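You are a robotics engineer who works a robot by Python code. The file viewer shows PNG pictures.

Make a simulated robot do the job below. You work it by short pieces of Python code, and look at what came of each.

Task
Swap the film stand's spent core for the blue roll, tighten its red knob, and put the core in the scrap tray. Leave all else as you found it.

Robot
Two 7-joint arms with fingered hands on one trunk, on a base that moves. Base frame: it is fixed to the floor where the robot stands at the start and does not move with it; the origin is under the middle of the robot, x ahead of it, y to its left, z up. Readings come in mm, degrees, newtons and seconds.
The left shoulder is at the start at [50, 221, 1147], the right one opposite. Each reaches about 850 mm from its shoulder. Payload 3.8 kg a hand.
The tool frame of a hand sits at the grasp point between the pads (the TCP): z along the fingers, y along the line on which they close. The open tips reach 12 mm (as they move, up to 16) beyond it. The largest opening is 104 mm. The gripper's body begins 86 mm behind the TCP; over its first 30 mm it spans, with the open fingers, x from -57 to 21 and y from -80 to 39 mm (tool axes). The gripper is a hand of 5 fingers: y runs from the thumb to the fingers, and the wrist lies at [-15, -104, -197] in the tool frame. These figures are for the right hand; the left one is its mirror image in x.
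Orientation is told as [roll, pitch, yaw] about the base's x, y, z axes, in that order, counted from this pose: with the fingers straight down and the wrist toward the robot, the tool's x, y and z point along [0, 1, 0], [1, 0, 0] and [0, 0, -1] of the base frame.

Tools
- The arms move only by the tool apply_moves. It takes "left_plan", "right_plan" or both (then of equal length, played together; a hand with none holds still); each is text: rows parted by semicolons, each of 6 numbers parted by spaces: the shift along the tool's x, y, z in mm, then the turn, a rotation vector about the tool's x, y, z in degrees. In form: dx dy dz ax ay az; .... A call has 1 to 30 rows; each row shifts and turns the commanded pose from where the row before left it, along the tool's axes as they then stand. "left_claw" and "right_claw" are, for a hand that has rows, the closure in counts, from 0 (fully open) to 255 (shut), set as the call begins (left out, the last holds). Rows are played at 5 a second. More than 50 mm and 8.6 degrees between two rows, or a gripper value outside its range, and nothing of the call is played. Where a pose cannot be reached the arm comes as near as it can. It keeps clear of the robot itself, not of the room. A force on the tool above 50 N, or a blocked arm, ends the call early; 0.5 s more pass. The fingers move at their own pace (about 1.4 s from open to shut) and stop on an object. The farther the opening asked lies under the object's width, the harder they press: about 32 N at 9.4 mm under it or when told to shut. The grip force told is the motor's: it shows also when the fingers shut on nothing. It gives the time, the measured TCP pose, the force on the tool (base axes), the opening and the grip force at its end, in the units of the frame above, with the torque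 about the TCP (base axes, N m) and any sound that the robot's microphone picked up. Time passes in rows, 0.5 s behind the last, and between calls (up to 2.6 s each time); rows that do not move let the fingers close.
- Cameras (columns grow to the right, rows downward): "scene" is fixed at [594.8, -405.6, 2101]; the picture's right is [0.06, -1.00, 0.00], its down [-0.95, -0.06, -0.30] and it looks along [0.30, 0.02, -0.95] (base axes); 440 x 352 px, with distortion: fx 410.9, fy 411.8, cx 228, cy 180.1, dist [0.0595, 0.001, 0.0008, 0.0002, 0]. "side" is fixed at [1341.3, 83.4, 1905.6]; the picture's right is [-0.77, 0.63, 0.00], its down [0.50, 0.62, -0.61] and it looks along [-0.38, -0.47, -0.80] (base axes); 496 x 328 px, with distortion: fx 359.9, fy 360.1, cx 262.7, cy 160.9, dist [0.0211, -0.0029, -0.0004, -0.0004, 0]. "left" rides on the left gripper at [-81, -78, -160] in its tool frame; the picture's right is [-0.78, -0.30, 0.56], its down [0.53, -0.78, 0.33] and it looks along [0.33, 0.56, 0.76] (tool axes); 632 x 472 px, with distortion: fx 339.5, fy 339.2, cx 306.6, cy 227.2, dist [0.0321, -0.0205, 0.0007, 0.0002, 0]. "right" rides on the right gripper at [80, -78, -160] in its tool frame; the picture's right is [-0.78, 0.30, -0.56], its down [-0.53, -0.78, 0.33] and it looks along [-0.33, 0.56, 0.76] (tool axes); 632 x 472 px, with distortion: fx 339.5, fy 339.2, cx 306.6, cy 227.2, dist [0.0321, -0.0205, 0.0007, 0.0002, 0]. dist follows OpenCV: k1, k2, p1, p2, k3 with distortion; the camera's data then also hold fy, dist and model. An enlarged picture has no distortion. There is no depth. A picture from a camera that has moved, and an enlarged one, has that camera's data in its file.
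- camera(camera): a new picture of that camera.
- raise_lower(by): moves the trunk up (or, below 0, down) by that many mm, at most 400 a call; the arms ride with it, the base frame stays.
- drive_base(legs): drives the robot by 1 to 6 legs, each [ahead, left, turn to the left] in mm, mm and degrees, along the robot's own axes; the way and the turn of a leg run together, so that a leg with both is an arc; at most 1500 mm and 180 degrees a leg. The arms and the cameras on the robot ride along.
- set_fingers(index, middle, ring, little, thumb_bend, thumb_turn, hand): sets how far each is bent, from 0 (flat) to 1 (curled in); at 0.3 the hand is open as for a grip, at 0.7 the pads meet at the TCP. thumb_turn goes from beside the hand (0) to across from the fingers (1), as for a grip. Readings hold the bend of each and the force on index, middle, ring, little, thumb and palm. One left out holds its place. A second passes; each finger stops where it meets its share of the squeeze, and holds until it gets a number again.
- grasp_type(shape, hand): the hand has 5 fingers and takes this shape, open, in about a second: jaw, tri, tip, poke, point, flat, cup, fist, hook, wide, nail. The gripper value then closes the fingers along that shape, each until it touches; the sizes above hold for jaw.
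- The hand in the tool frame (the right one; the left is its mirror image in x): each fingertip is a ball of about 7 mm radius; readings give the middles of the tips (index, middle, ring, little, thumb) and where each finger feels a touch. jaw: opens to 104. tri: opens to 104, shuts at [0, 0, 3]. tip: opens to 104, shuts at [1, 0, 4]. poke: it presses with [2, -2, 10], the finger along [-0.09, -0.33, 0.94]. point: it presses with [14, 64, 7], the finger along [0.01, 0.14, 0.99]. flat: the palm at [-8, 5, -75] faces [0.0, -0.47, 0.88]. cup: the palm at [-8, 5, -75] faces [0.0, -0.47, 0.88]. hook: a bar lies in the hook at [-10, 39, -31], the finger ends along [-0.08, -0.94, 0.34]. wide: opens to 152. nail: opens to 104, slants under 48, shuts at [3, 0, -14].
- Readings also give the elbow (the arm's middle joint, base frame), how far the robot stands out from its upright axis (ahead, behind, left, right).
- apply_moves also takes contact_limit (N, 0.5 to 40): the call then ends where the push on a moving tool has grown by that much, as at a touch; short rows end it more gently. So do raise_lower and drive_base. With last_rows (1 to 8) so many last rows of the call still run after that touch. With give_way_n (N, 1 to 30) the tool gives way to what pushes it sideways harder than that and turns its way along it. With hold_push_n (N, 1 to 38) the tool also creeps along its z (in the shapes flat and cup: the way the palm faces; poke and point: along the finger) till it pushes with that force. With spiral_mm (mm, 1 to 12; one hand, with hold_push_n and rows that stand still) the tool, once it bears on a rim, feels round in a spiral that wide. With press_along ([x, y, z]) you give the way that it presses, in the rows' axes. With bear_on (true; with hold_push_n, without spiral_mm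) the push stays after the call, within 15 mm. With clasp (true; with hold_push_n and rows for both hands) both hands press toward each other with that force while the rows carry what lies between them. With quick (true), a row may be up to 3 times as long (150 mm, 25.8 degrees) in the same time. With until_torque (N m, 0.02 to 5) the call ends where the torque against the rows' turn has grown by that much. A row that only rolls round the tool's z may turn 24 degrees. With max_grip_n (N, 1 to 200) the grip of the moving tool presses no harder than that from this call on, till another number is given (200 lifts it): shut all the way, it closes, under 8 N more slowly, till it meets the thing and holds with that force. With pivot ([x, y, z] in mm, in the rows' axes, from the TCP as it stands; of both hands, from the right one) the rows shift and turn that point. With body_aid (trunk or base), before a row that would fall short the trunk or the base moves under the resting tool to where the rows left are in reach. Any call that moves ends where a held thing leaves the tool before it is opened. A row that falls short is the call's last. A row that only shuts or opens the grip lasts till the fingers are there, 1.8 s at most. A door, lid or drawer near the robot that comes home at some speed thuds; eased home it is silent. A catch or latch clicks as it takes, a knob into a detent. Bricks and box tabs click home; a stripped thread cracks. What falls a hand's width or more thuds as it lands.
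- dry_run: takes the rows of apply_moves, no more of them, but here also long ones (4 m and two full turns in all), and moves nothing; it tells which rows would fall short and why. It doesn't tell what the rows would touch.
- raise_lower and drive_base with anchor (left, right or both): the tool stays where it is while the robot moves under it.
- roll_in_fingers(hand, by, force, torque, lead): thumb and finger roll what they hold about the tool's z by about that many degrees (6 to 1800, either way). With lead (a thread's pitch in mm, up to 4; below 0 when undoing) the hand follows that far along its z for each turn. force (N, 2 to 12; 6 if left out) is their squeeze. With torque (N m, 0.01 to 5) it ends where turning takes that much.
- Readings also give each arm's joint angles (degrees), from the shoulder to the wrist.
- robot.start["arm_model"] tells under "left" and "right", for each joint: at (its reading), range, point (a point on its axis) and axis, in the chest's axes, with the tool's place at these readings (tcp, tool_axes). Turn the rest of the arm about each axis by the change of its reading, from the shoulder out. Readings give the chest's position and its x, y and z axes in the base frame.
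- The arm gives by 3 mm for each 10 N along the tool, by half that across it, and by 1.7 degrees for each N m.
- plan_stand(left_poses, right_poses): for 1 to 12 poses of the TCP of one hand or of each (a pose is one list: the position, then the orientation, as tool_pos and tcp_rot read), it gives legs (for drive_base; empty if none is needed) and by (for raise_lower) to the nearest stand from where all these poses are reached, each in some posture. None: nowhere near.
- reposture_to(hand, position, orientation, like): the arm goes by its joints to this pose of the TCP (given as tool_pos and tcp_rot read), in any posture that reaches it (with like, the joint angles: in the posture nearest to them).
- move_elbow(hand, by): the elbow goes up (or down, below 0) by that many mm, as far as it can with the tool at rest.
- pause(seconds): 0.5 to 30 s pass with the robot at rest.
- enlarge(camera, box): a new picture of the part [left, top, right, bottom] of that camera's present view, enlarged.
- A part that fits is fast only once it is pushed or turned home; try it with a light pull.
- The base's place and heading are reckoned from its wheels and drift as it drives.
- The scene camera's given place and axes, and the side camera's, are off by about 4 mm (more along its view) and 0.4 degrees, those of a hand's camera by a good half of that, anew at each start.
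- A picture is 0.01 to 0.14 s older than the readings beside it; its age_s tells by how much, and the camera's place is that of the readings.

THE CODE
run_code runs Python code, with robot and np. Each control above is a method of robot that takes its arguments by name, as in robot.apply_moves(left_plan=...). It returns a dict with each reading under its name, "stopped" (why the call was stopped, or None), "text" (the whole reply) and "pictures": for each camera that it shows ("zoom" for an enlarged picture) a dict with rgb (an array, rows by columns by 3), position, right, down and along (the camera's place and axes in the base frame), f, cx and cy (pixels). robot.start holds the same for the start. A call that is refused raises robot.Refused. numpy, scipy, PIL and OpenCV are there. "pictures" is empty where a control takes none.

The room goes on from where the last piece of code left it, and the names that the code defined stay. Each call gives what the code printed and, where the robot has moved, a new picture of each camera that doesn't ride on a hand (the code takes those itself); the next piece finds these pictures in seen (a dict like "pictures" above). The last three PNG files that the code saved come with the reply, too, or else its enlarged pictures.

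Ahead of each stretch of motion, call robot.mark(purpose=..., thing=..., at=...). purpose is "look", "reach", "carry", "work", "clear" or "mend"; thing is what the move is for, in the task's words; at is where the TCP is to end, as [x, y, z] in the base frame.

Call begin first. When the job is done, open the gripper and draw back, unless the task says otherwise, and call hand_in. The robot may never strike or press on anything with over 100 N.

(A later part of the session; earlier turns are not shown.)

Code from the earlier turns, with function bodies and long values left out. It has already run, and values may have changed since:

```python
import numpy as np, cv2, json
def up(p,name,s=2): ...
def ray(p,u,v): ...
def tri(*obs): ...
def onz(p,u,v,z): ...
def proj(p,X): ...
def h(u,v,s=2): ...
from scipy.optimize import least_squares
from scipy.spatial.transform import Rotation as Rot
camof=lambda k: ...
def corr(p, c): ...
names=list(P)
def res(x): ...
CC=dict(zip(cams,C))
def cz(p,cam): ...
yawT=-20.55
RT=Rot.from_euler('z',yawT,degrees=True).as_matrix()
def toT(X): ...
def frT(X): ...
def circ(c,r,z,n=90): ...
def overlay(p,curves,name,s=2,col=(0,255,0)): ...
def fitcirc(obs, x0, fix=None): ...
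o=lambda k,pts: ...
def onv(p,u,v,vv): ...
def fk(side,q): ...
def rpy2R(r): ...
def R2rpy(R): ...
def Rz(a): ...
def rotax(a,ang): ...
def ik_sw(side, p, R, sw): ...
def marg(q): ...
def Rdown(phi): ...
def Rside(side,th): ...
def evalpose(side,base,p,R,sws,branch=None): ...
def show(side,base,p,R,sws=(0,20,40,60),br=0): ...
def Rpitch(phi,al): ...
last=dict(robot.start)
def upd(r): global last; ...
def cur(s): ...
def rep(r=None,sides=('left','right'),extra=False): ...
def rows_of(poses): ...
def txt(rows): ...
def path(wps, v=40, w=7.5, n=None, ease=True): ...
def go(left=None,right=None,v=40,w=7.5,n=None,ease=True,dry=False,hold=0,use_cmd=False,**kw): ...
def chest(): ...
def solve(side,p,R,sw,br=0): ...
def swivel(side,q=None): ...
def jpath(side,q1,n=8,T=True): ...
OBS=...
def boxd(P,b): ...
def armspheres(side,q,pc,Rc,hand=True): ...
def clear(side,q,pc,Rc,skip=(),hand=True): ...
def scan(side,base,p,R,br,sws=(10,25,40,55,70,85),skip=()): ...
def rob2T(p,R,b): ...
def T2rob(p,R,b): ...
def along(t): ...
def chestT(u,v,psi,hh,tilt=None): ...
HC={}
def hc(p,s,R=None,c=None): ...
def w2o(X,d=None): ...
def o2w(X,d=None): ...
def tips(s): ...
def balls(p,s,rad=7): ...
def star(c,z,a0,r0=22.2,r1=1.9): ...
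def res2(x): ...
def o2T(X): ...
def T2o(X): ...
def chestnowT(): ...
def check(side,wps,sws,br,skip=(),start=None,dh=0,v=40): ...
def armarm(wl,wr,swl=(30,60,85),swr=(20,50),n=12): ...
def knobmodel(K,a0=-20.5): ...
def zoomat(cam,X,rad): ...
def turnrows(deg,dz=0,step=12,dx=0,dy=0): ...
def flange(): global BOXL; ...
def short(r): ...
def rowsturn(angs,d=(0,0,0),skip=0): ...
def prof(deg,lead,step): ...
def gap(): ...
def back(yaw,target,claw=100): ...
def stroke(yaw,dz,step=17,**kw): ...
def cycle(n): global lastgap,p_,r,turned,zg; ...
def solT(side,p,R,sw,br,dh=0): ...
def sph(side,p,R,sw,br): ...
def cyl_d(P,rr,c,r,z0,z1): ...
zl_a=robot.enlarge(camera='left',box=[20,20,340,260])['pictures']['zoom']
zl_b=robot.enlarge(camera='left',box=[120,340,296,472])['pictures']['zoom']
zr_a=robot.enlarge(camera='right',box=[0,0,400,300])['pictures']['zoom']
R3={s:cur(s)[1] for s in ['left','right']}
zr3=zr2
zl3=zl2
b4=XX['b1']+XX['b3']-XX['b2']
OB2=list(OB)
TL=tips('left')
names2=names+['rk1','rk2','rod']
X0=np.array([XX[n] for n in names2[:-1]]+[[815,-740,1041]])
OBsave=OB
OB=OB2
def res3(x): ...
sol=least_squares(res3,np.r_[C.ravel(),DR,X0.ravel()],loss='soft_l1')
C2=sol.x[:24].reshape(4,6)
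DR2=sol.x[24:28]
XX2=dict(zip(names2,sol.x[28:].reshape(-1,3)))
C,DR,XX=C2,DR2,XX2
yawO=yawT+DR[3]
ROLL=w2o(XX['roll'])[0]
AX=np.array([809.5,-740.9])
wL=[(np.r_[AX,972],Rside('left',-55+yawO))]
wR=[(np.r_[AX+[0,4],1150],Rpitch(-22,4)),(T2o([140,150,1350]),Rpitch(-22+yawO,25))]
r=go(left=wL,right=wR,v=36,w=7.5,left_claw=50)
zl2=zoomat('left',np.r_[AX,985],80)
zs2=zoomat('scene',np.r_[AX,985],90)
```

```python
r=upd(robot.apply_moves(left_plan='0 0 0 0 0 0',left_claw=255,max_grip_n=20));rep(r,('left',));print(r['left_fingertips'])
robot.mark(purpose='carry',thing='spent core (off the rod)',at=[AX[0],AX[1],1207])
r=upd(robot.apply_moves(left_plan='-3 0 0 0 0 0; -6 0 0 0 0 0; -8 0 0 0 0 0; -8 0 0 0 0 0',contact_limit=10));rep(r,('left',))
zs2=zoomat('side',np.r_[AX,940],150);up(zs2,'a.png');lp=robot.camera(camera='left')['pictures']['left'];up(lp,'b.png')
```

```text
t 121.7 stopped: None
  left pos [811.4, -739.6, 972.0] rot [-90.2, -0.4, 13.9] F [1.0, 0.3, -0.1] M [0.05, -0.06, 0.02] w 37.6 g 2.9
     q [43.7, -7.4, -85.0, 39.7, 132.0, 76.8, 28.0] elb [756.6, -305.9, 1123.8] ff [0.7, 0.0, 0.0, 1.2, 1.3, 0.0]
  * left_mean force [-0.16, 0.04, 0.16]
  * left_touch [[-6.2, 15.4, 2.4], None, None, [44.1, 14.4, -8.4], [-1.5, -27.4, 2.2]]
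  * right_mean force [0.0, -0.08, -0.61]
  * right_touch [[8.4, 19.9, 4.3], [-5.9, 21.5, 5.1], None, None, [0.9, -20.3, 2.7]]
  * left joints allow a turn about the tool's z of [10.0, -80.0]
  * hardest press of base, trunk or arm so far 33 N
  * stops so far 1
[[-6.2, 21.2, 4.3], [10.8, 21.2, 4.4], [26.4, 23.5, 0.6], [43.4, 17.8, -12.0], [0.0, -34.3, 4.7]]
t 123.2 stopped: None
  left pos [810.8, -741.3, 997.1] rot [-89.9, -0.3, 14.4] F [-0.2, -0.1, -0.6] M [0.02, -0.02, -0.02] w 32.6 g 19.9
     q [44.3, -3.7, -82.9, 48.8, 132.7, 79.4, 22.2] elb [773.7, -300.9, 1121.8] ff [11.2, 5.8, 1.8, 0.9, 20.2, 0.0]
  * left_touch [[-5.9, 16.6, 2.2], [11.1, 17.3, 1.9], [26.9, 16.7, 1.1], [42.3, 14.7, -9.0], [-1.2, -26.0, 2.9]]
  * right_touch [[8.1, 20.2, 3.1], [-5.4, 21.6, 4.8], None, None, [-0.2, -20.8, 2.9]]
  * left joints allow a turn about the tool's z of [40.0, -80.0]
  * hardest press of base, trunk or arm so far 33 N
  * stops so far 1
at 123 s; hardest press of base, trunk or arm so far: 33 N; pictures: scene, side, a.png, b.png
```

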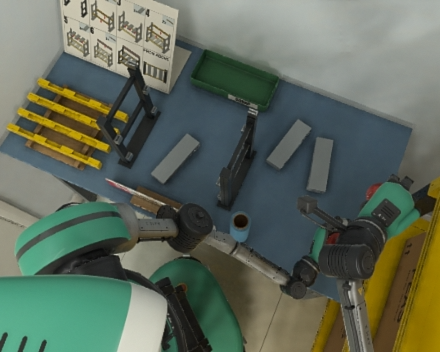

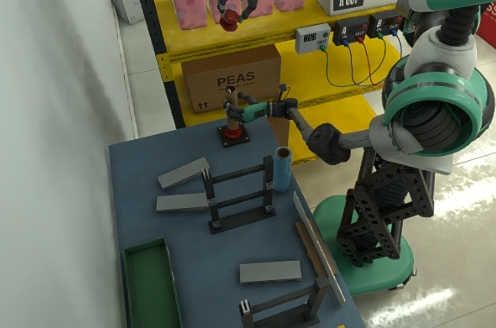

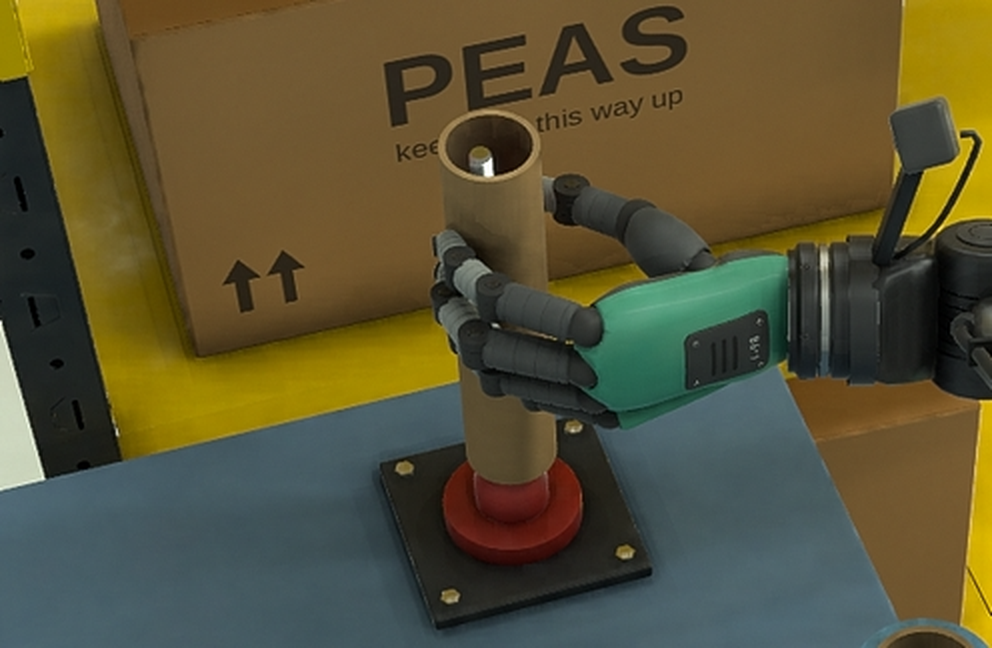

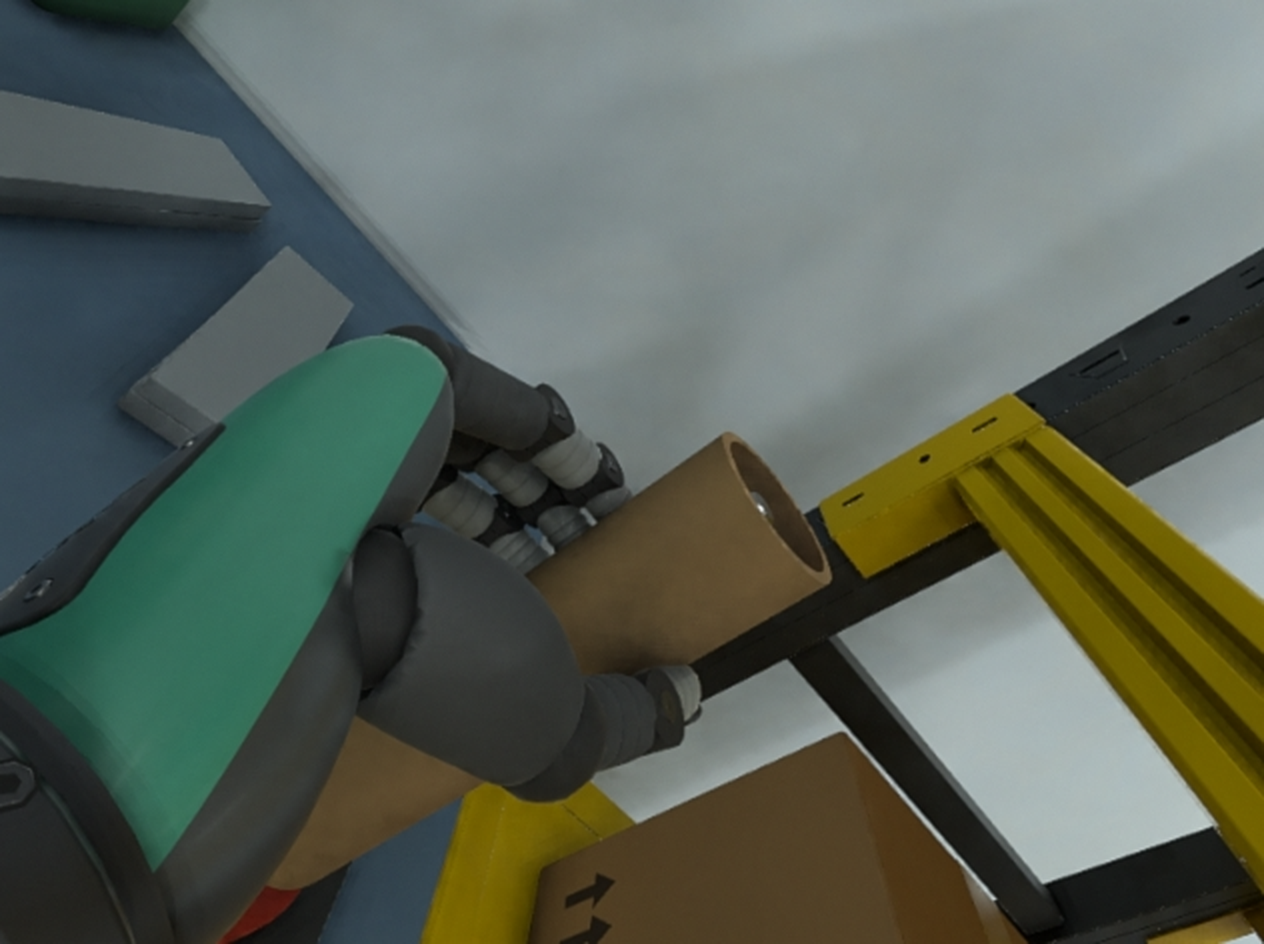

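```python
def armarm(wl,wr,swl=(30,60,85),swr=(20,50),n=12):
    pl=path([cur('left')]+wl,n=n) if wl else [cur('left')]*(n+1);pr=path([cur('right')]+wr,n=n) if wr else [cur('right')]*(n+1)
    pc,Rc=chest();out=[]
    for (a,Ra),(b,Rb) in zip(pl,pr):
        m=999
        for w1 in swl:
            for w2 in swr:
                A,ra=armspheres('left',solve('left',a,Ra,w1,1),pc,Rc);B,rb=armspheres('right',solve('right',b,Rb,w2,0),pc,Rc)
                B=np.r_[B,[b+Rb[:,2]*20]];rb=np.r_[rb,32]
                m=min(m,(np.linalg.norm(A[:,None]-B[None],axis=2)-ra[:,None]-rb[None]).min())
        out.append(round(m))
    return out
cin=np.array([0,-4.6,2.0])   # core axis in the tool frame
def Lpose(cT,z,th,cin=cin):
    R=Rside('left',th+yawO);c=T2o([cT[0],cT[1],1000]);return (np.r_[c[:2],z]-R@cin,R)
SPT=o2T([*AX,1000])[:2];CT=np.array([200,250.])
wL=[Lpose(SPT,1120,-55),Lpose(SPT,1203,-55),Lpose([178,165],1203,-42),Lpose(CT,1110,-24),Lpose(CT,968,-22)]
check('left',wL,(25,45,60,75),1,skip=('rod',));print(armarm(wL,None,(40,65),(84,),n=20))
ps=path([cur('left')]+wL,36)
print([(round(float(np.linalg.norm((p+R@cin)[:2]-AX)),1),round(float(p[2]-151))) for p,R in ps])
d=go(left=wL,v=36,dry=True)
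```

```text
left sw 25 clear (41, 'roll', 15) of 16 margin 14 q4min 48 end q [ 28.  -6. -53.  48. 112.  96.  19.]
  left sw 45 clear (31, 'roll', 15) of 16 margin 4 q4min 48 end q [ 36.  -1. -70.  48. 131. 103.  23.]
  left sw 60 clear (27, 'roll', 15) of 16 margin -2 q4min 48 end q [ 42.  -0. -84.  48. 146. 107.  27.]
  left sw 75 clear (28, 'roll', 15) of 16 margin -7 q4min 48 end q [ 49.  -0. -97.  48. 162. 109.  33.]
[225, 212, 189, 161, 135, 110, 87, 68, 60, 62, 65, 72, 84, 100, 120, 142, 167, 193, 219, 243, 256]
[(4.4, 846), (3.5, 862), (2.0, 892), (0.6, 927), (0.0, 963), (0.0, 998), (0.0, 1033), (16.5, 1052), (51.8, 1052), (86.3, 1047), (115.3, 1027), (138.4, 1001), (153.3, 969), (154.5, 934), (154.5, 898), (154.5, 863), (154.4, 833), (154.4, 817)]
17 rows: every row is in reach
left fingertips at the last pose, as now bent (base frame): [[921.0, -599.0, 974.0], [921.0, -598.0, 957.0], [918.0, -596.0, 940.0], [908.0, -590.0, 925.0], [885.0, -636.0, 970.0]]
at 123 s; hardest press of base, trunk or arm so far: 33 N; pictures: scene, side
```

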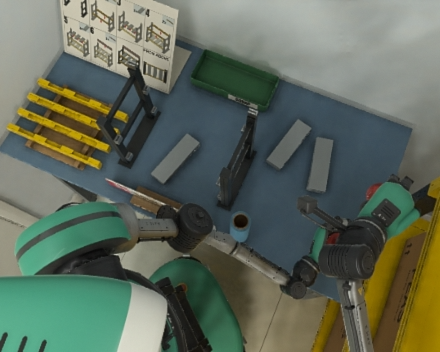

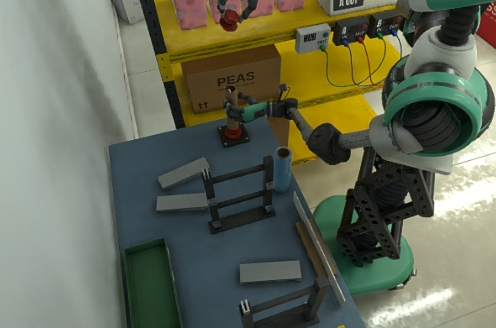

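```python
CT=np.array([200,247.])
wL=[Lpose(SPT,1120,-55),Lpose(SPT,1198,-55),Lpose(SPT+[3,9],1214,-53),Lpose([178,165],1208,-42),Lpose(CT,1110,-24),Lpose(CT,968,-21)]
ps=path([cur('left')]+wL,33)
print([(round(float(np.linalg.norm((p+R@cin)[:2]-AX)),1),round(float(p[2]-151))) for p,R in ps])
robot.mark(purpose='carry',thing='spent core (stand it aside until the knob is tight)',at=list(Lpose(CT,951,-21)[0]))
r=go(left=wL,v=33);rep(r);print(last['chest position'],swivel('left'),swivel('right'),clear('left',r['left_joint angles'],*chestnowT()))
p,R=cur('left');cc=p+R@cin
zs2=zoomat('side',cc-[0,0,55],130);zl2=zoomat('left',cc+[0,0,-30],110);zc2=zoomat('scene',cc-[0,0,55],90)
mod=[circ(cc,21.8,p[2]+48),circ(cc,21.8,p[2]-151)]
overlay(cz(zs2,'side'),[o2w(m) for m in mod],'a.png');overlay(hc(zl2,'left'),mod,'b.png');overlay(cz(zc2,'scene'),[o2w(m) for m in mod],'c.png')
```

```text
[(4.4, 846), (3.6, 860), (2.2, 887), (0.9, 919), (0.1, 950), (0.0, 982), (0.0, 1014), (0.0, 1045), (19.7, 1063), (51.2, 1060), (81.6, 1052), (107.6, 1034), (129.2, 1011), (145.6, 984), (151.6, 953), (151.6, 921), (151.6, 890), (151.6, 858), (151.6, 831), (151.5, 817)]
t 127.6 stopped: None
  left pos [903.1, -615.0, 967.4] rot [-90.2, 0.2, 48.1] F [0.0, 1.0, -0.5] M [0.0, 0.02, 0.02] w 32.2 g 19.9
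     q [36.8, -2.8, -70.2, 46.7, 131.7, 103.7, 23.4] elb [768.3, -278.5, 1101.1] ff [10.3, 5.8, 2.8, 1.4, 21.1, 0.1]
  right pos [810.9, -689.2, 1350.2] rot [-0.3, -25.0, -42.5] F [0.0, 0.1, -0.3] M [0.0, 0.02, -0.01] w 28.3 g 31.6
     q [100.4, 31.3, -75.8, 99.9, 51.5, -70.1, 56.4] elb [360.4, -616.8, 1379.5] ff [20.3, 11.6, 0.0, 0.0, 30.0, 0.0]
  * left_touch [[-5.6, 15.8, 2.4], [10.6, 16.4, 2.2], [26.8, 15.7, 0.3], [41.3, 13.1, -9.9], [-0.6, -25.8, 2.1]]
  * right_touch [[9.3, 20.4, 4.2], [-5.7, 22.5, 6.3], None, None, [2.0, -19.5, 2.3]]
  * left joints allow a turn about the tool's z of [220.0, -220.0]
  * hardest press of base, trunk or arm so far 33 N
  * stops so far 1
[502.5, -184.1, 1327.0] 45 85 (35, 'roll')
at 128 s; hardest press of base, trunk or arm so far: 33 N; pictures: scene, side, a.png, b.png, c.png
```

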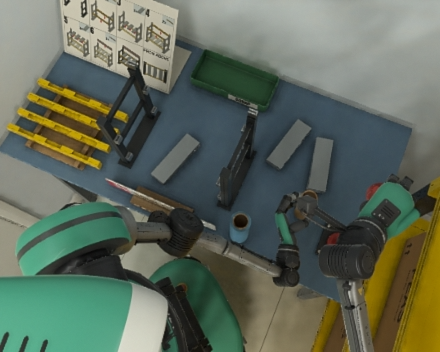

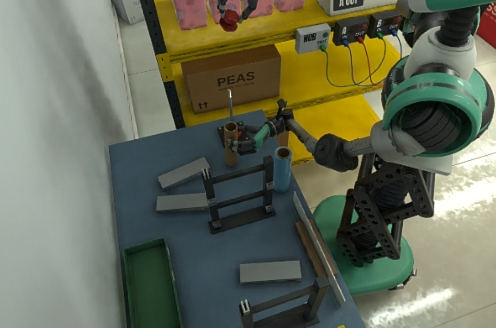

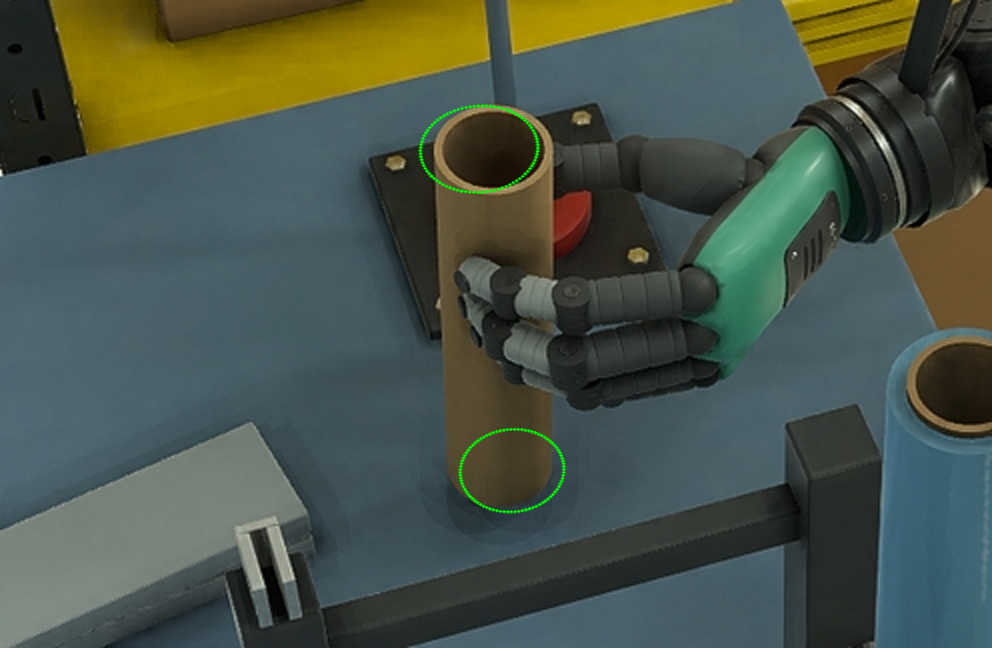

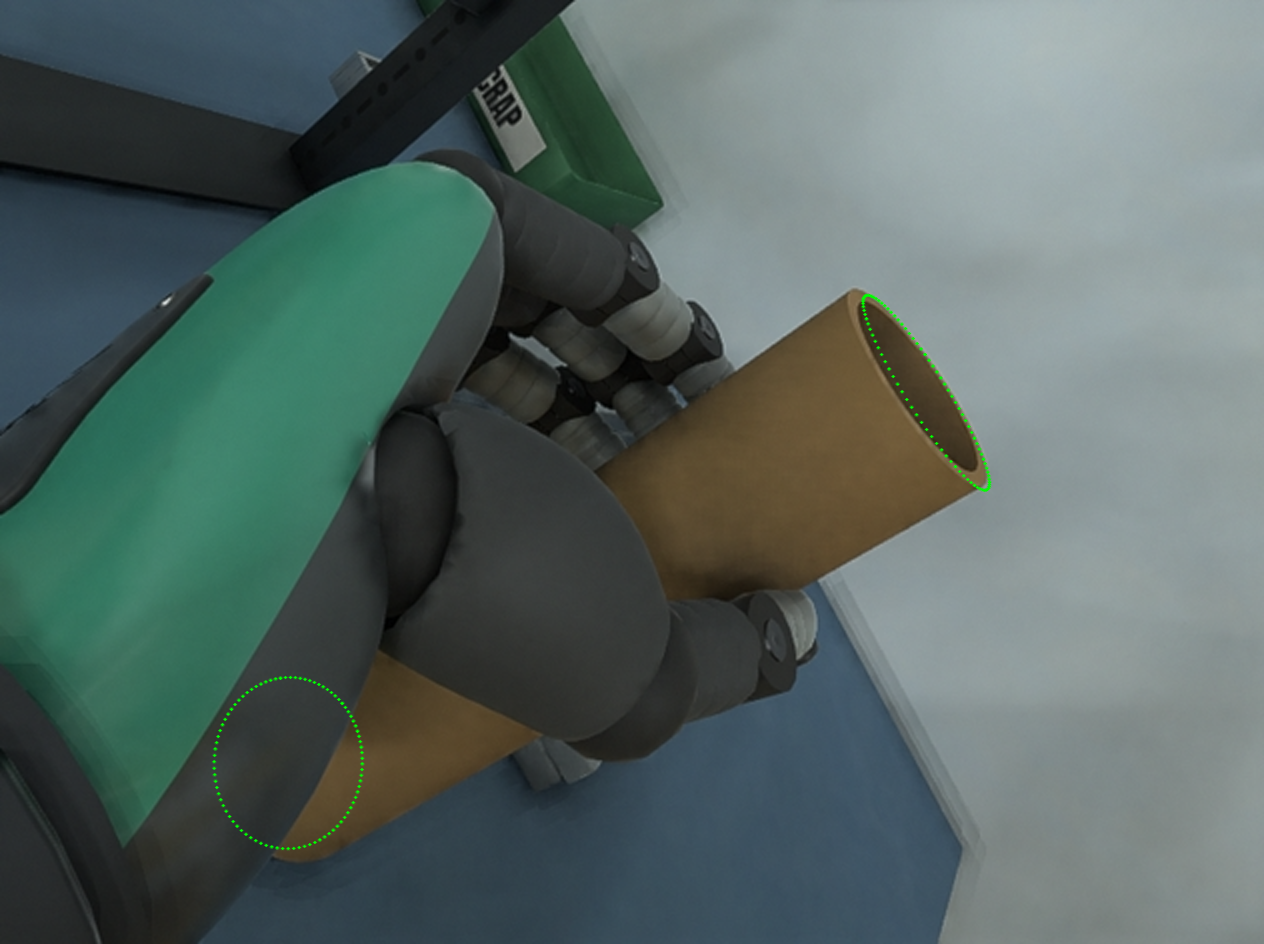

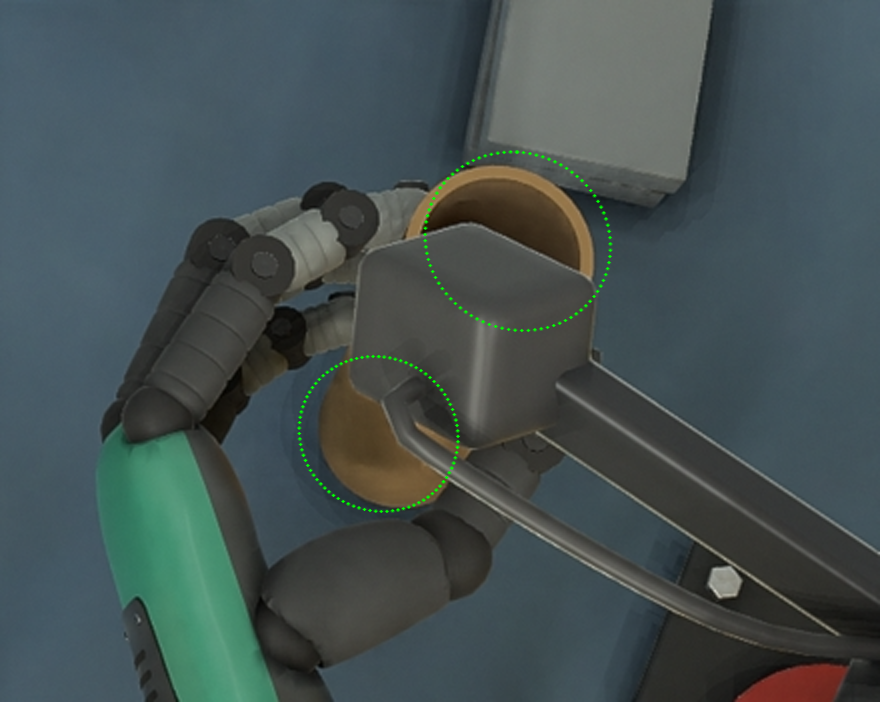

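```python
def align(d,t=(0,0,-1)):
    d=np.array(d,float)/np.linalg.norm(d);t=np.array(t,float);ax=np.cross(d,t);s=np.linalg.norm(ax)
    return Rot.from_rotvec(ax/s*np.arctan2(s,d@t)).as_matrix()
p,R=cur('left');Rn=align([5,-9.5,-199])@R
r=go(left=[(p+[0,0,-9],Rn)],n=3);
Rn=cur('left')[1];dn=Rn.T@np.array([0,0,-1.])
r=upd(robot.apply_moves(left_plan=txt([[*(dn*1.8),0,0,0]]*9),contact_limit=2.5));rep(r,('left',))
p,R=cur('left');cc=p+R@np.array([0,-4.6,-0.5])
zs2=zoomat('side',cc-[0,0,55],130);zc2=zoomat('scene',cc-[0,0,55],90)
mod=[circ(cc,21.8,p[2]+48),circ(cc,21.8,p[2]-151)]
overlay(cz(zs2,'side'),[o2w(m) for m in mod],'a.png');overlay(cz(zc2,'scene'),[o2w(m) for m in mod],'c.png')
```

```text
t 130.5 stopped: stopped in row 6 (left hand): the force on the tool changed by as much as was asked; the commanded pose now lies on the row's line, as far along as the tool got
  left pos [903.3, -614.0, 952.1] rot [-86.9, -1.2, 48.1] F [-0.5, 0.7, -1.2] M [0.02, 0.02, 0.02] w 31.5 g 20.4
     q [38.2, -3.3, -74.1, 44.2, 137.6, 103.3, 23.3] elb [765.7, -281.7, 1106.4] ff [9.7, 5.8, 2.3, 1.8, 19.8, 0.0]
  * left_touch [[-6.1, 15.5, 3.1], [10.7, 16.0, 2.0], [27.2, 15.8, 0.8], [42.1, 12.7, -9.8], [-0.1, -27.2, 2.3]]
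  * right_touch [[9.3, 19.8, 3.8], [-4.9, 21.6, 5.9], None, None, [2.1, -20.0, 3.3]]
  * left joints allow a turn about the tool's z of [210.0, -120.0]
  * hardest press of base, trunk or arm so far 33 N
  * stops so far 1
  * stopped in row 6 (left hand) the force on the tool changed by as much as was asked; the commanded pose now lies on the row's line, as far along as the tool got
at 130 s; hardest press of base, trunk or arm so far: 33 N; pictures: scene, side, a.png, c.png
```

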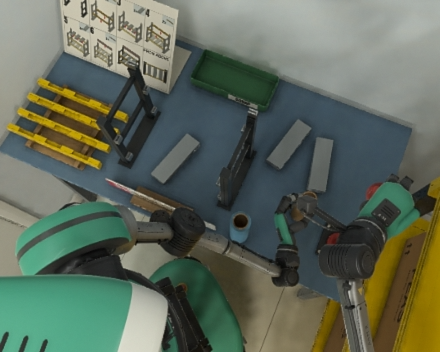

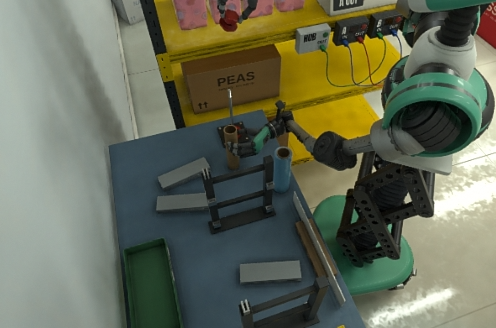

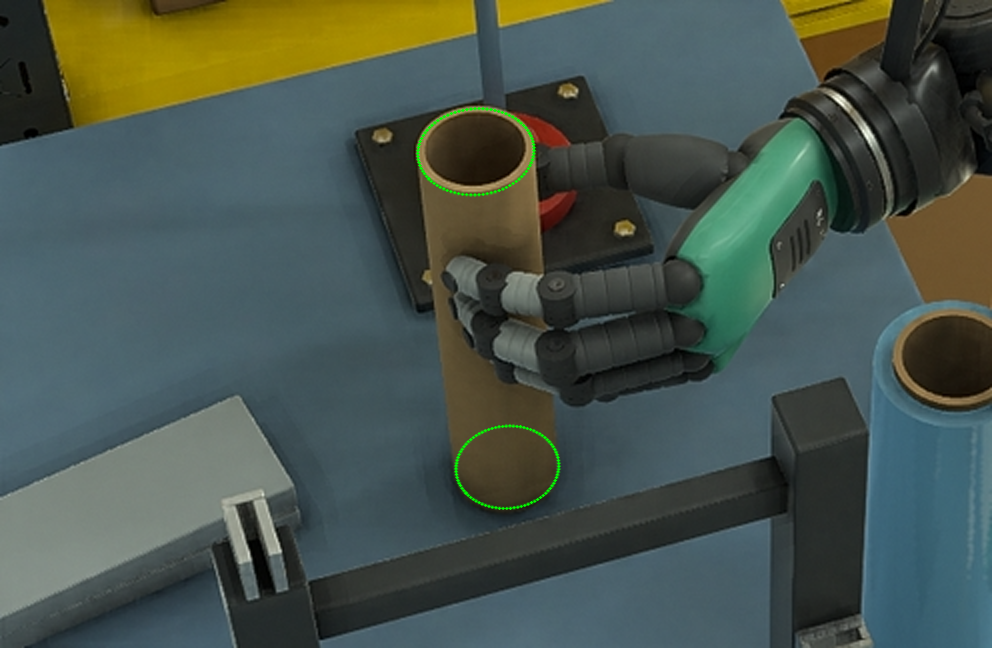

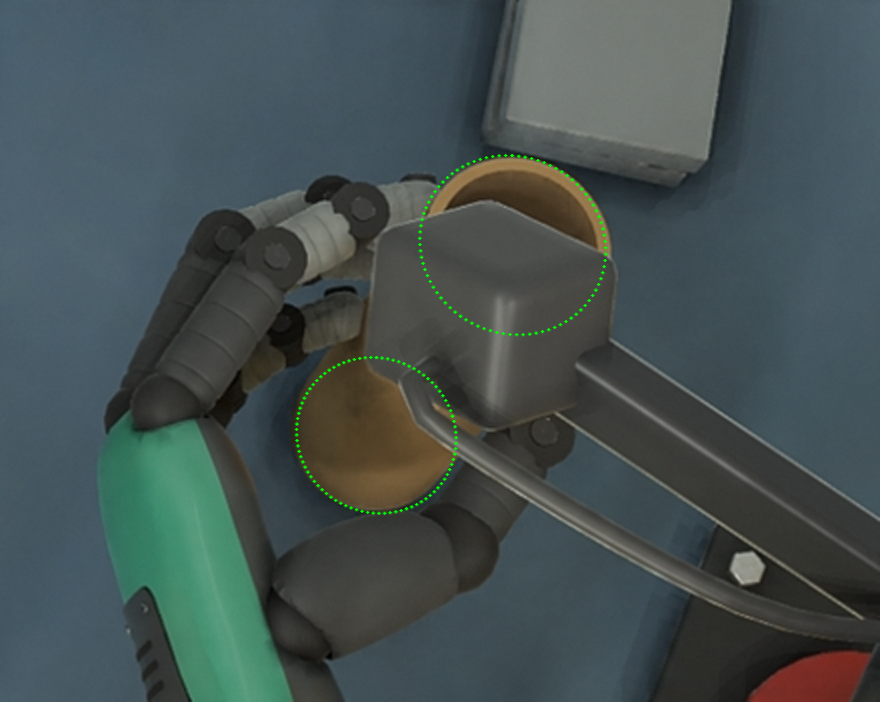

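```python
CORE=cc[:2].copy();CT=o2T(cc)[:2];print(CORE,CT)
OBS['core']=([CT[0]-20,CT[1]-20,800],[CT[0]+20,CT[1]+20,1000])
RO=o2T(ROLL)[:2];pcT,RcT=chestnowT()
c0=np.array([0,-2,0.])
for th in (-25,-35,-45,-55,-65):
    print(th,[ (w,solT('left',[*RO,968],Rside('left',th),w,1).round(0).tolist(),clear('left',solT('left',[*RO,968],Rside('left',th),w,1),pcT,RcT,skip=('roll',))) for w in (15,35)])
p,R=cur('left')
for th in (-35,-45,-55):
    wL=[(p-42*R[:,2]+[0,0,22],R),Lpose([130,300],1072,-28,c0),Lpose(RO+[4,-6],1072,th+2,c0),Lpose(RO,1030,th,c0),Lpose(RO,968,th,c0)]
    print(th);go(left=wL,dry=True)
```

```text
[ 899.86 -617.09] [197.45 249.52]
-25 [(15, [1.0, 17.0, -63.0, 95.0, 103.0, 112.0, 11.0], (33, 'frameR')), (35, [17.0, 22.0, -81.0, 95.0, 120.0, 125.0, 17.0], (33, 'frameR'))]
-35 [(15, [-3.0, 23.0, -62.0, 100.0, 100.0, 102.0, 12.0], (25, 'frameR')), (35, [14.0, 28.0, -81.0, 100.0, 116.0, 116.0, 17.0], (25, 'frameR'))]
-45 [(15, [-9.0, 29.0, -58.0, 105.0, 97.0, 90.0, 14.0], (22, 'frameR')), (35, [10.0, 35.0, -79.0, 105.0, 111.0, 105.0, 17.0], (22, 'frameR'))]
-55 [(15, [-17.0, 32.0, -50.0, 109.0, 91.0, 76.0, 17.0], (23, 'frameR')), (35, [2.0, 40.0, -71.0, 109.0, 104.0, 91.0, 19.0], (23, 'frameR'))]
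-65 [(15, [-27.0, 31.0, -37.0, 112.0, 82.0, 57.0, 23.0], (22, 'frameR')), (35, [-12.0, 43.0, -57.0, 112.0, 95.0, 73.0, 22.0], (22, 'frameR'))]
-35
11 rows: every row is in reach
left fingertips at the last pose, as now bent (base frame): [[846.0, -420.0, 973.0], [847.0, -420.0, 956.0], [844.0, -417.0, 940.0], [834.0, -409.0, 924.0], [803.0, -448.0, 968.0]]
-45
11 rows: every row is in reach
left fingertips at the last pose, as now bent (base frame): [[847.0, -424.0, 973.0], [848.0, -424.0, 956.0], [846.0, -420.0, 940.0], [838.0, -411.0, 923.0], [800.0, -444.0, 968.0]]
-55
12 rows: every row is in reach
left fingertips at the last pose, as now bent (base frame): [[848.0, -428.0, 973.0], [849.0, -428.0, 956.0], [848.0, -424.0, 940.0], [841.0, -413.0, 924.0], [798.0, -439.0, 968.0]]
at 130 s; hardest press of base, trunk or arm so far: 33 N; pictures: scene, side
```

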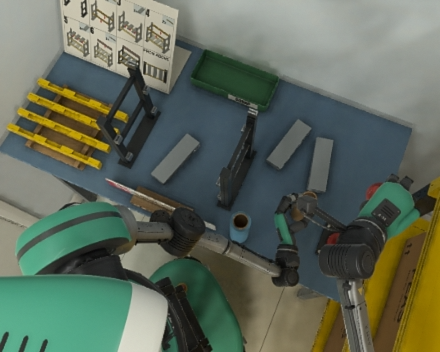

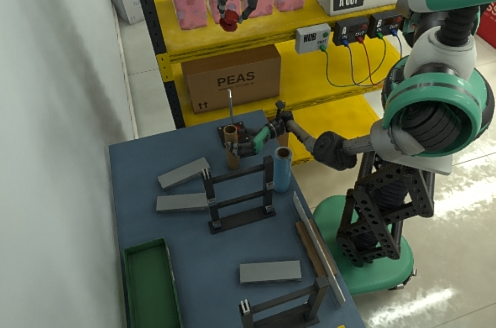

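```python
p,R=cur('left');dn=R.T@np.array([0,0,-1.])
robot.mark(purpose='clear',thing='spent core',at=list(p))
r=upd(robot.apply_moves(left_plan=txt([[*(dn*0.5),0,0,0],[*(dn*0.5),0,0,0],[0]*6,[0]*6]),left_claw=40));rep(r,('left',));print(r['left_fingertips'])
zs2=zoomat('side',cc-[0,0,55],130)
mod=[circ(CORE,21.8,999.5),circ(CORE,21.8,800.5)]
overlay(cz(zs2,'side'),[o2w(m) for m in mod],'a.png')
p,R=cur('left')
wL=[(p-20*R[:,2]+[0,0,62],R),Lpose([148,282],1078,-28,c0),Lpose(RO+[10,-22],1078,-50,c0),Lpose(RO,1035,-55,c0),Lpose(RO,968,-55,c0)]
ps=path([cur('left')]+wL,34)
for a,Ra in ps:
    o_=[]
    for w in (20,45):
        P,rr=armspheres('left',solve('left',a,Ra,w,1),pcT,RcT)
        o_.append((round(cyl_d(P,rr,RO,29,800,1000)),round(cyl_d(P,rr,CT,22,800,1000)),clear('left',solve('left',a,Ra,w,1),pcT,RcT,skip=('roll','core'))))
    print(o2T(a).round(0),o_)
```

```text
t 132.6 stopped: None
  left pos [903.6, -614.2, 951.1] rot [-87.0, -1.1, 48.1] F [-0.1, 0.2, -0.1] M [0.01, 0.01, 0.02] w 90.0 g 0.1
     q [38.2, -3.5, -74.1, 43.6, 137.5, 103.0, 23.6] elb [767.8, -282.2, 1103.0] ff [0.1, 0.0, 0.0, 0.0, 0.0, 0.1]
  * left_mean force [-0.11, -0.6, -0.26]
  * right_mean force [0.02, -0.45, -0.64]
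  * right_touch [[9.6, 19.5, 3.7], [-4.5, 21.8, 5.7], None, None, [1.8, -19.9, 2.7]]
  * left joints allow a turn about the tool's z of [210.0, -120.0]
  * hardest press of base, trunk or arm so far 33 N
  * stops so far 1
[[-7.1, 50.4, 4.8], [11.0, 50.7, 3.6], [27.3, 50.5, -0.1], [42.4, 48.4, -15.0], [0.0, -52.0, 2.2]]
[200. 254. 952.] [(53, 23, (82, 'rod')), (38, 23, (82, 'rod'))]
[197. 254. 966.] [(54, 24, (82, 'rod')), (37, 24, (82, 'rod'))]
[189. 257. 993.] [(58, 25, (84, 'rod')), (40, 25, (84, 'rod'))]
[ 178.  262. 1024.] [(52, 34, (89, 'rod')), (48, 34, (88, 'frameR'))]
[ 167.  269. 1054.] [(44, 53, (98, 'rod')), (44, 53, (87, 'frameR'))]
[ 150.  283. 1078.] [(37, 73, (98, 'frameR')), (37, 73, (96, 'frameR'))]
[ 127.  306. 1078.] [(20, 99, (74, 'frameR')), (20, 99, (74, 'frameR'))]
[ 105.  331. 1078.] [(17, 122, (53, 'frameR')), (17, 122, (53, 'frameR'))]
[  85.  358. 1078.] [(20, 145, (39, 'frameR')), (20, 145, (39, 'frameR'))]
[  69.  385. 1074.] [(27, 167, (26, 'frameR')), (27, 167, (26, 'frameR'))]
[  63.  399. 1045.] [(23, 171, (21, 'frameR')), (23, 171, (22, 'frameR'))]
[  63.  400. 1012.] [(21, 169, (21, 'frameR')), (21, 169, (21, 'frameR'))]
[ 63. 400. 983.] [(19, 169, (21, 'frameR')), (19, 169, (21, 'frameR'))]
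[ 63. 400. 968.] [(19, 169, (21, 'frameR')), (19, 169, (21, 'frameR'))]
at 133 s; hardest press of base, trunk or arm so far: 33 N; pictures: scene, side, a.png
```

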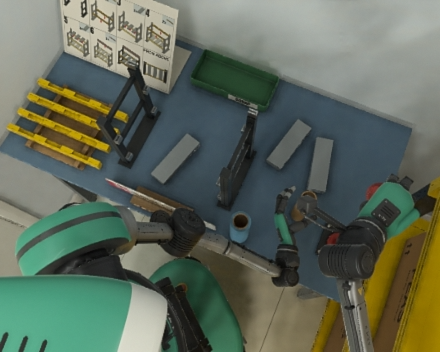

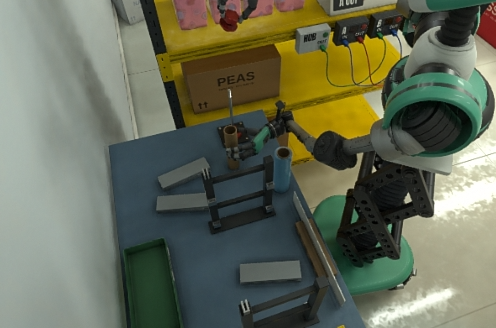

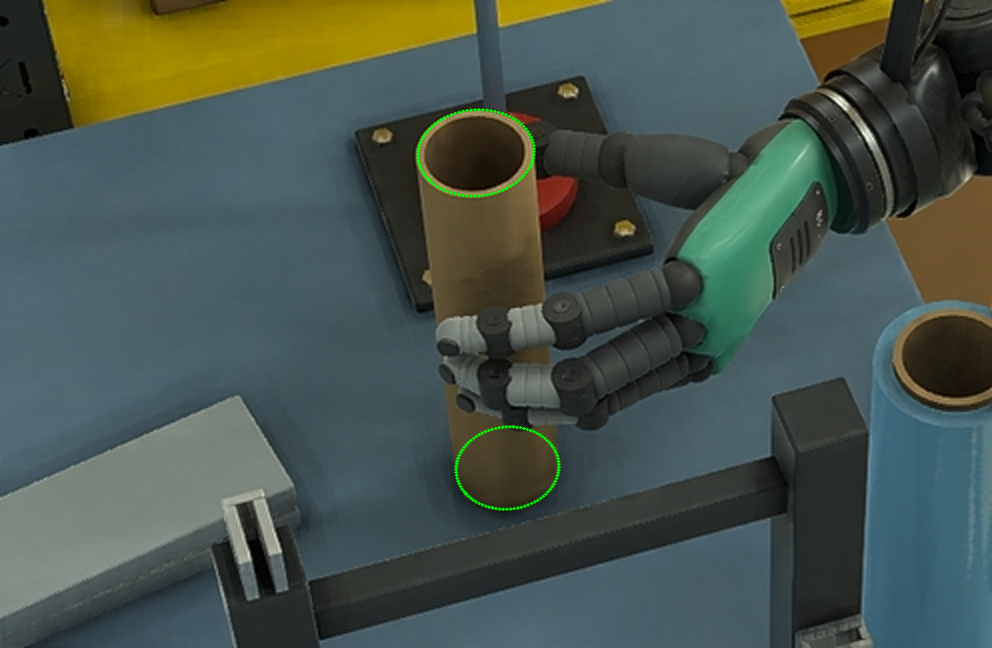

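```python
wL=[(p-20*R[:,2]+[0,0,66],R),Lpose([148,282],1086,-28,c0),Lpose(RO+[8,-22],1086,-50,c0),Lpose(RO,1042,-55,c0),Lpose(RO,968,-55,c0)]
robot.mark(purpose='reach',thing='blue roll',at=list(wL[-1][0]))
r=go(left=wL,v=30);rep(r,('left',));print(last['chest position'],swivel('left'),swivel('right'),clear('left',r['left_joint angles'],*chestnowT(),skip=('roll',)))
zs2=zoomat('side',ROLL-[0,0,70],130);zl2=zoomat('left',ROLL+[0,0,-30],90);zc2=zoomat('scene',ROLL-[0,0,30],110)
mod=[circ(ROLL,21.8,ROLL[2]),circ(ROLL,28.8,ROLL[2]-3.5)]
overlay(cz(zs2,'side'),[o2w(m) for m in mod],'a.png');overlay(hc(zl2,'left'),mod+balls(zl2,'left'),'b.png');overlay(cz(zc2,'scene'),[o2w(m) for m in mod+[tips('left')]],'c.png')
p,R=cur('left');print(R.T@(ROLL-p))
```

```text
t 136.1 stopped: None
  left pos [825.9, -428.0, 967.2] rot [-90.1, 0.0, 14.1] F [-0.2, -0.4, -0.1] M [-0.01, 0.02, 0.01] w 90.0 g 0.1
     q [-3.6, 39.0, -65.4, 108.7, 100.8, 86.9, 18.9] elb [847.1, -16.8, 1086.8] ff [0.1, 0.0, 0.1, 0.1, 0.1, 0.0]
  * right_touch [[7.9, 20.0, 3.6], [-5.6, 21.5, 7.0], None, None, [0.3, -19.9, 3.6]]
  * left joints allow a turn about the tool's z of [210.0, -230.0]
  * hardest press of base, trunk or arm so far 33 N
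  * stops so far 1
[502.2, -183.9, 1327.2] 30 85 (22, 'frameR')
[-31.89  -0.59   1.26]
at 136 s; hardest press of base, trunk or arm so far: 33 N; pictures: scene, side, a.png, b.png, c.png
```

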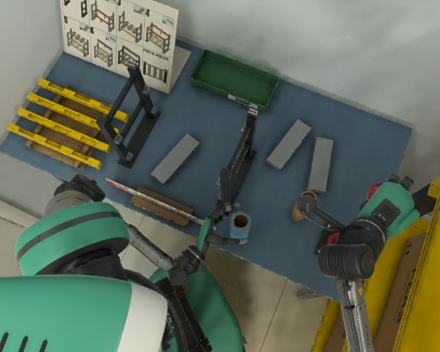

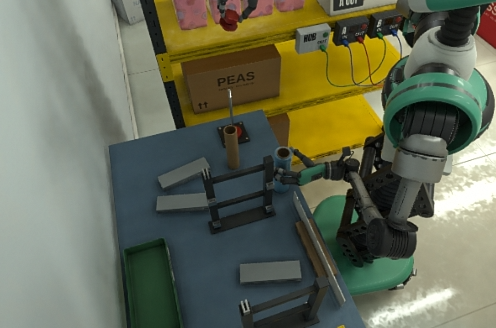

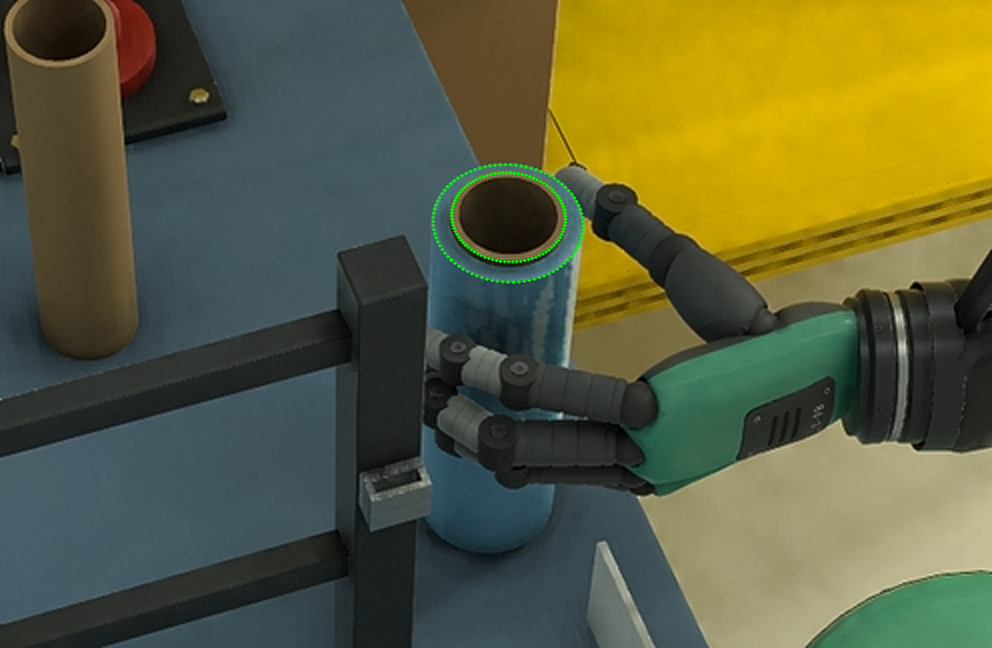

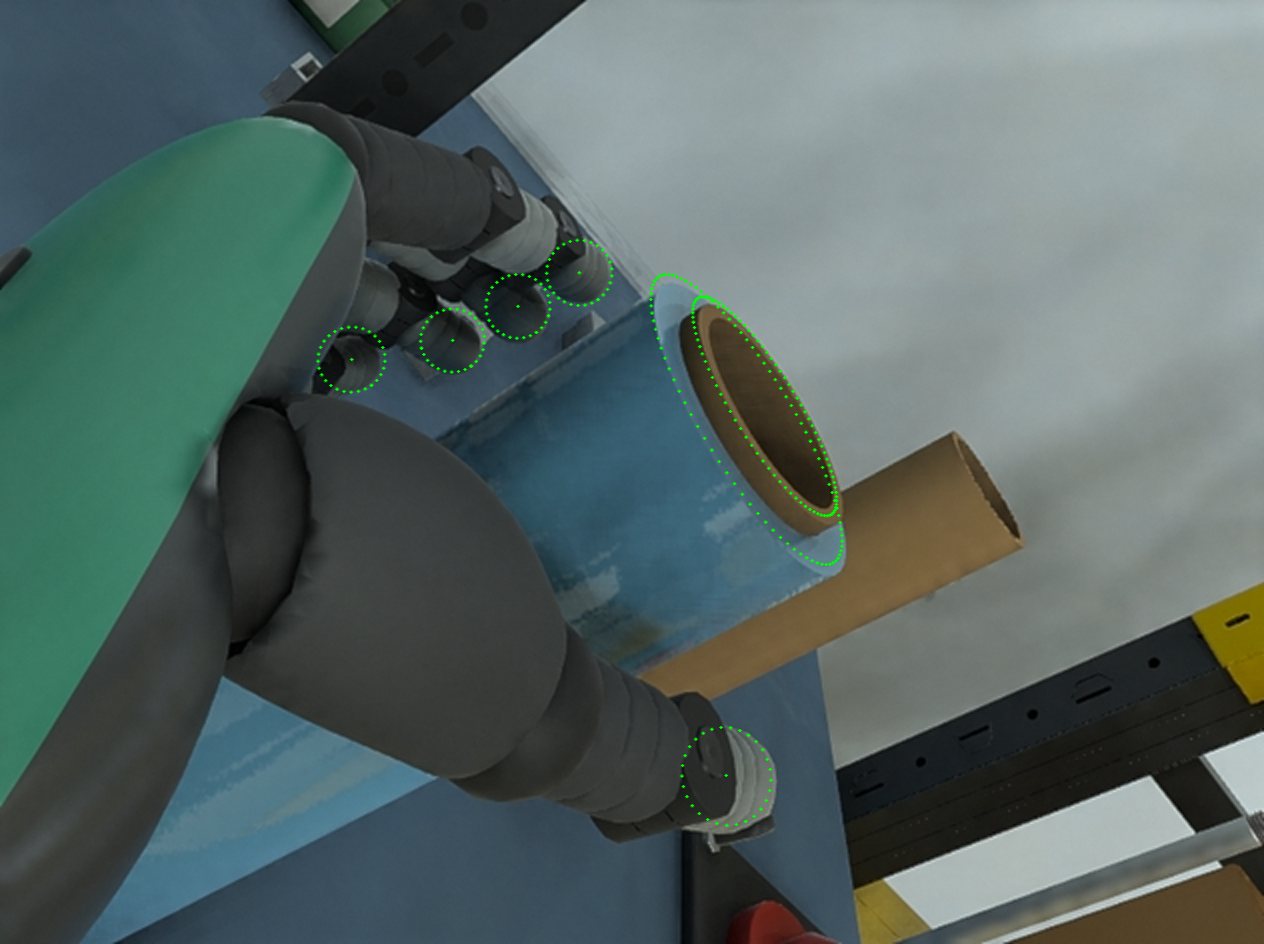

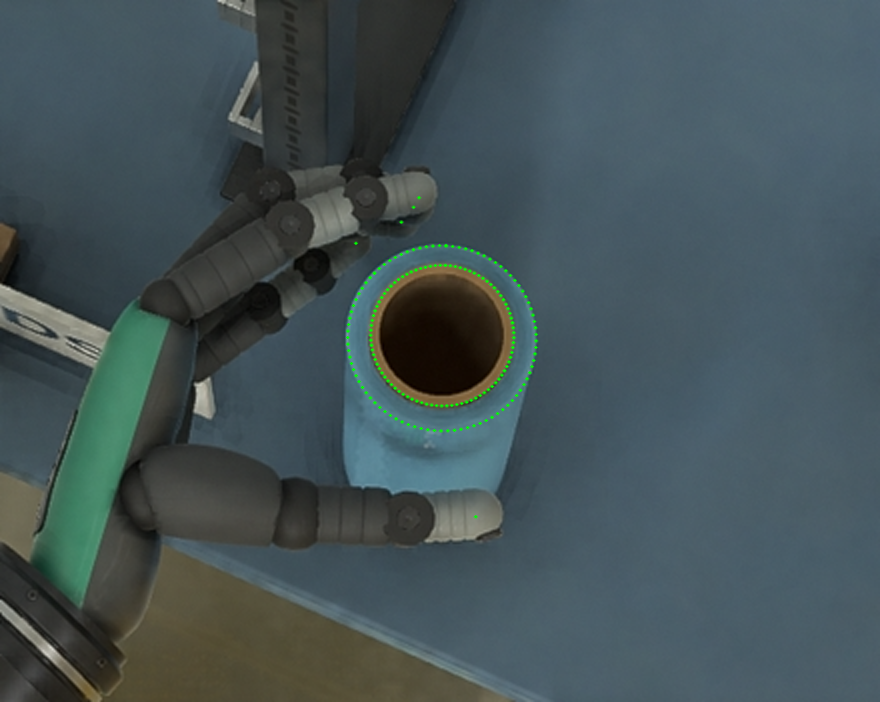

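```python
r=upd(robot.apply_moves(left_plan='0 0 0.5 0 0 0; 0 0 0.5 0 0 0; 0 0 0 0 0 0; 0 0 0 0 0 0; 0 0 0 0 0 0; 0 0 0 0 0 0; 0 0 0 0 0 0',left_claw=255,max_grip_n=200));rep(r,('left',))
if r['left_grip_force']<25:
    r=upd(robot.pause(seconds=0.6));rep(r,('left',))
assert r['left_grip_force']>25
robot.mark(purpose='carry',thing='blue roll',at=[AX[0],AX[1],989])
r=upd(robot.apply_moves(left_plan='-4 0 0 0 0 0; -10 0 0 0 0 0; -16 0 0 0 0 0; -10 0 0 0 0 0'));rep(r,('left',))
p,R=cur('left');cc=p+R@np.array([0,-3,0.])
zs2=zoomat('side',cc-[0,0,60],130);zl2=zoomat('left',cc+[0,0,-30],130);zc2=zoomat('scene',cc-[0,0,40],90)
mod=[circ(cc,21.8,p[2]+32),circ(cc,28.8,p[2]+28.5),circ(cc,28.8,p[2]-163.5)]
overlay(cz(zs2,'side'),[o2w(m) for m in mod],'a.png');overlay(hc(zl2,'left'),mod,'b.png');overlay(cz(zc2,'scene'),[o2w(m) for m in mod],'c.png')
```

```text
t 139.7 stopped: None
  left pos [827.5, -429.8, 965.7] rot [-90.0, 0.1, 14.1] F [0.9, -0.1, -0.1] M [-0.01, -0.03, 0.0] w 45.9 g 31.4
     q [-3.5, 38.9, -65.3, 108.6, 100.9, 86.8, 18.7] elb [847.2, -16.6, 1085.5] ff [17.7, 7.6, 3.6, 0.1, 28.6, 0.0]
  * left_mean force [0.3, 0.06, 0.01]
  * left_touch [[-5.3, 20.9, 3.0], [11.0, 21.6, 1.9], [27.5, 22.7, -0.4], None, [-1.6, -36.0, -0.3]]
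  * right_mean force [0.24, -0.03, -0.77]
  * right_touch [[7.2, 20.7, 4.2], [-6.1, 21.6, 5.1], None, None, [0.3, -19.8, 3.3]]
  * left joints allow a turn about the tool's z of [210.0, -230.0]
  * hardest press of base, trunk or arm so far 33 N
  * stops so far 1
t 141.0 stopped: None
  left pos [827.8, -430.6, 1008.4] rot [-90.0, 0.1, 14.1] F [-0.6, 0.0, -2.1] M [0.01, 0.01, 0.0] w 41.1 g 32.0
     q [-4.4, 41.7, -63.5, 117.4, 102.3, 87.2, 12.7] elb [856.3, -4.3, 1091.5] ff [19.6, 8.6, 3.4, 0.0, 31.2, 0.0]
  * left_touch [[-3.7, 20.4, 2.9], [10.5, 21.4, 2.2], [28.3, 21.0, -1.1], None, [-1.0, -35.5, -1.9]]
  * right_touch [[7.4, 20.2, 4.4], [-5.9, 21.7, 5.1], None, None, [0.4, -20.2, 3.7]]
  * left joints allow a turn about the tool's z of [200.0, -230.0]
  * hardest press of base, trunk or arm so far 33 N
  * stops so far 1
at 141 s; hardest press of base, trunk or arm so far: 33 N; pictures: scene, side, a.png, b.png, c.png
```

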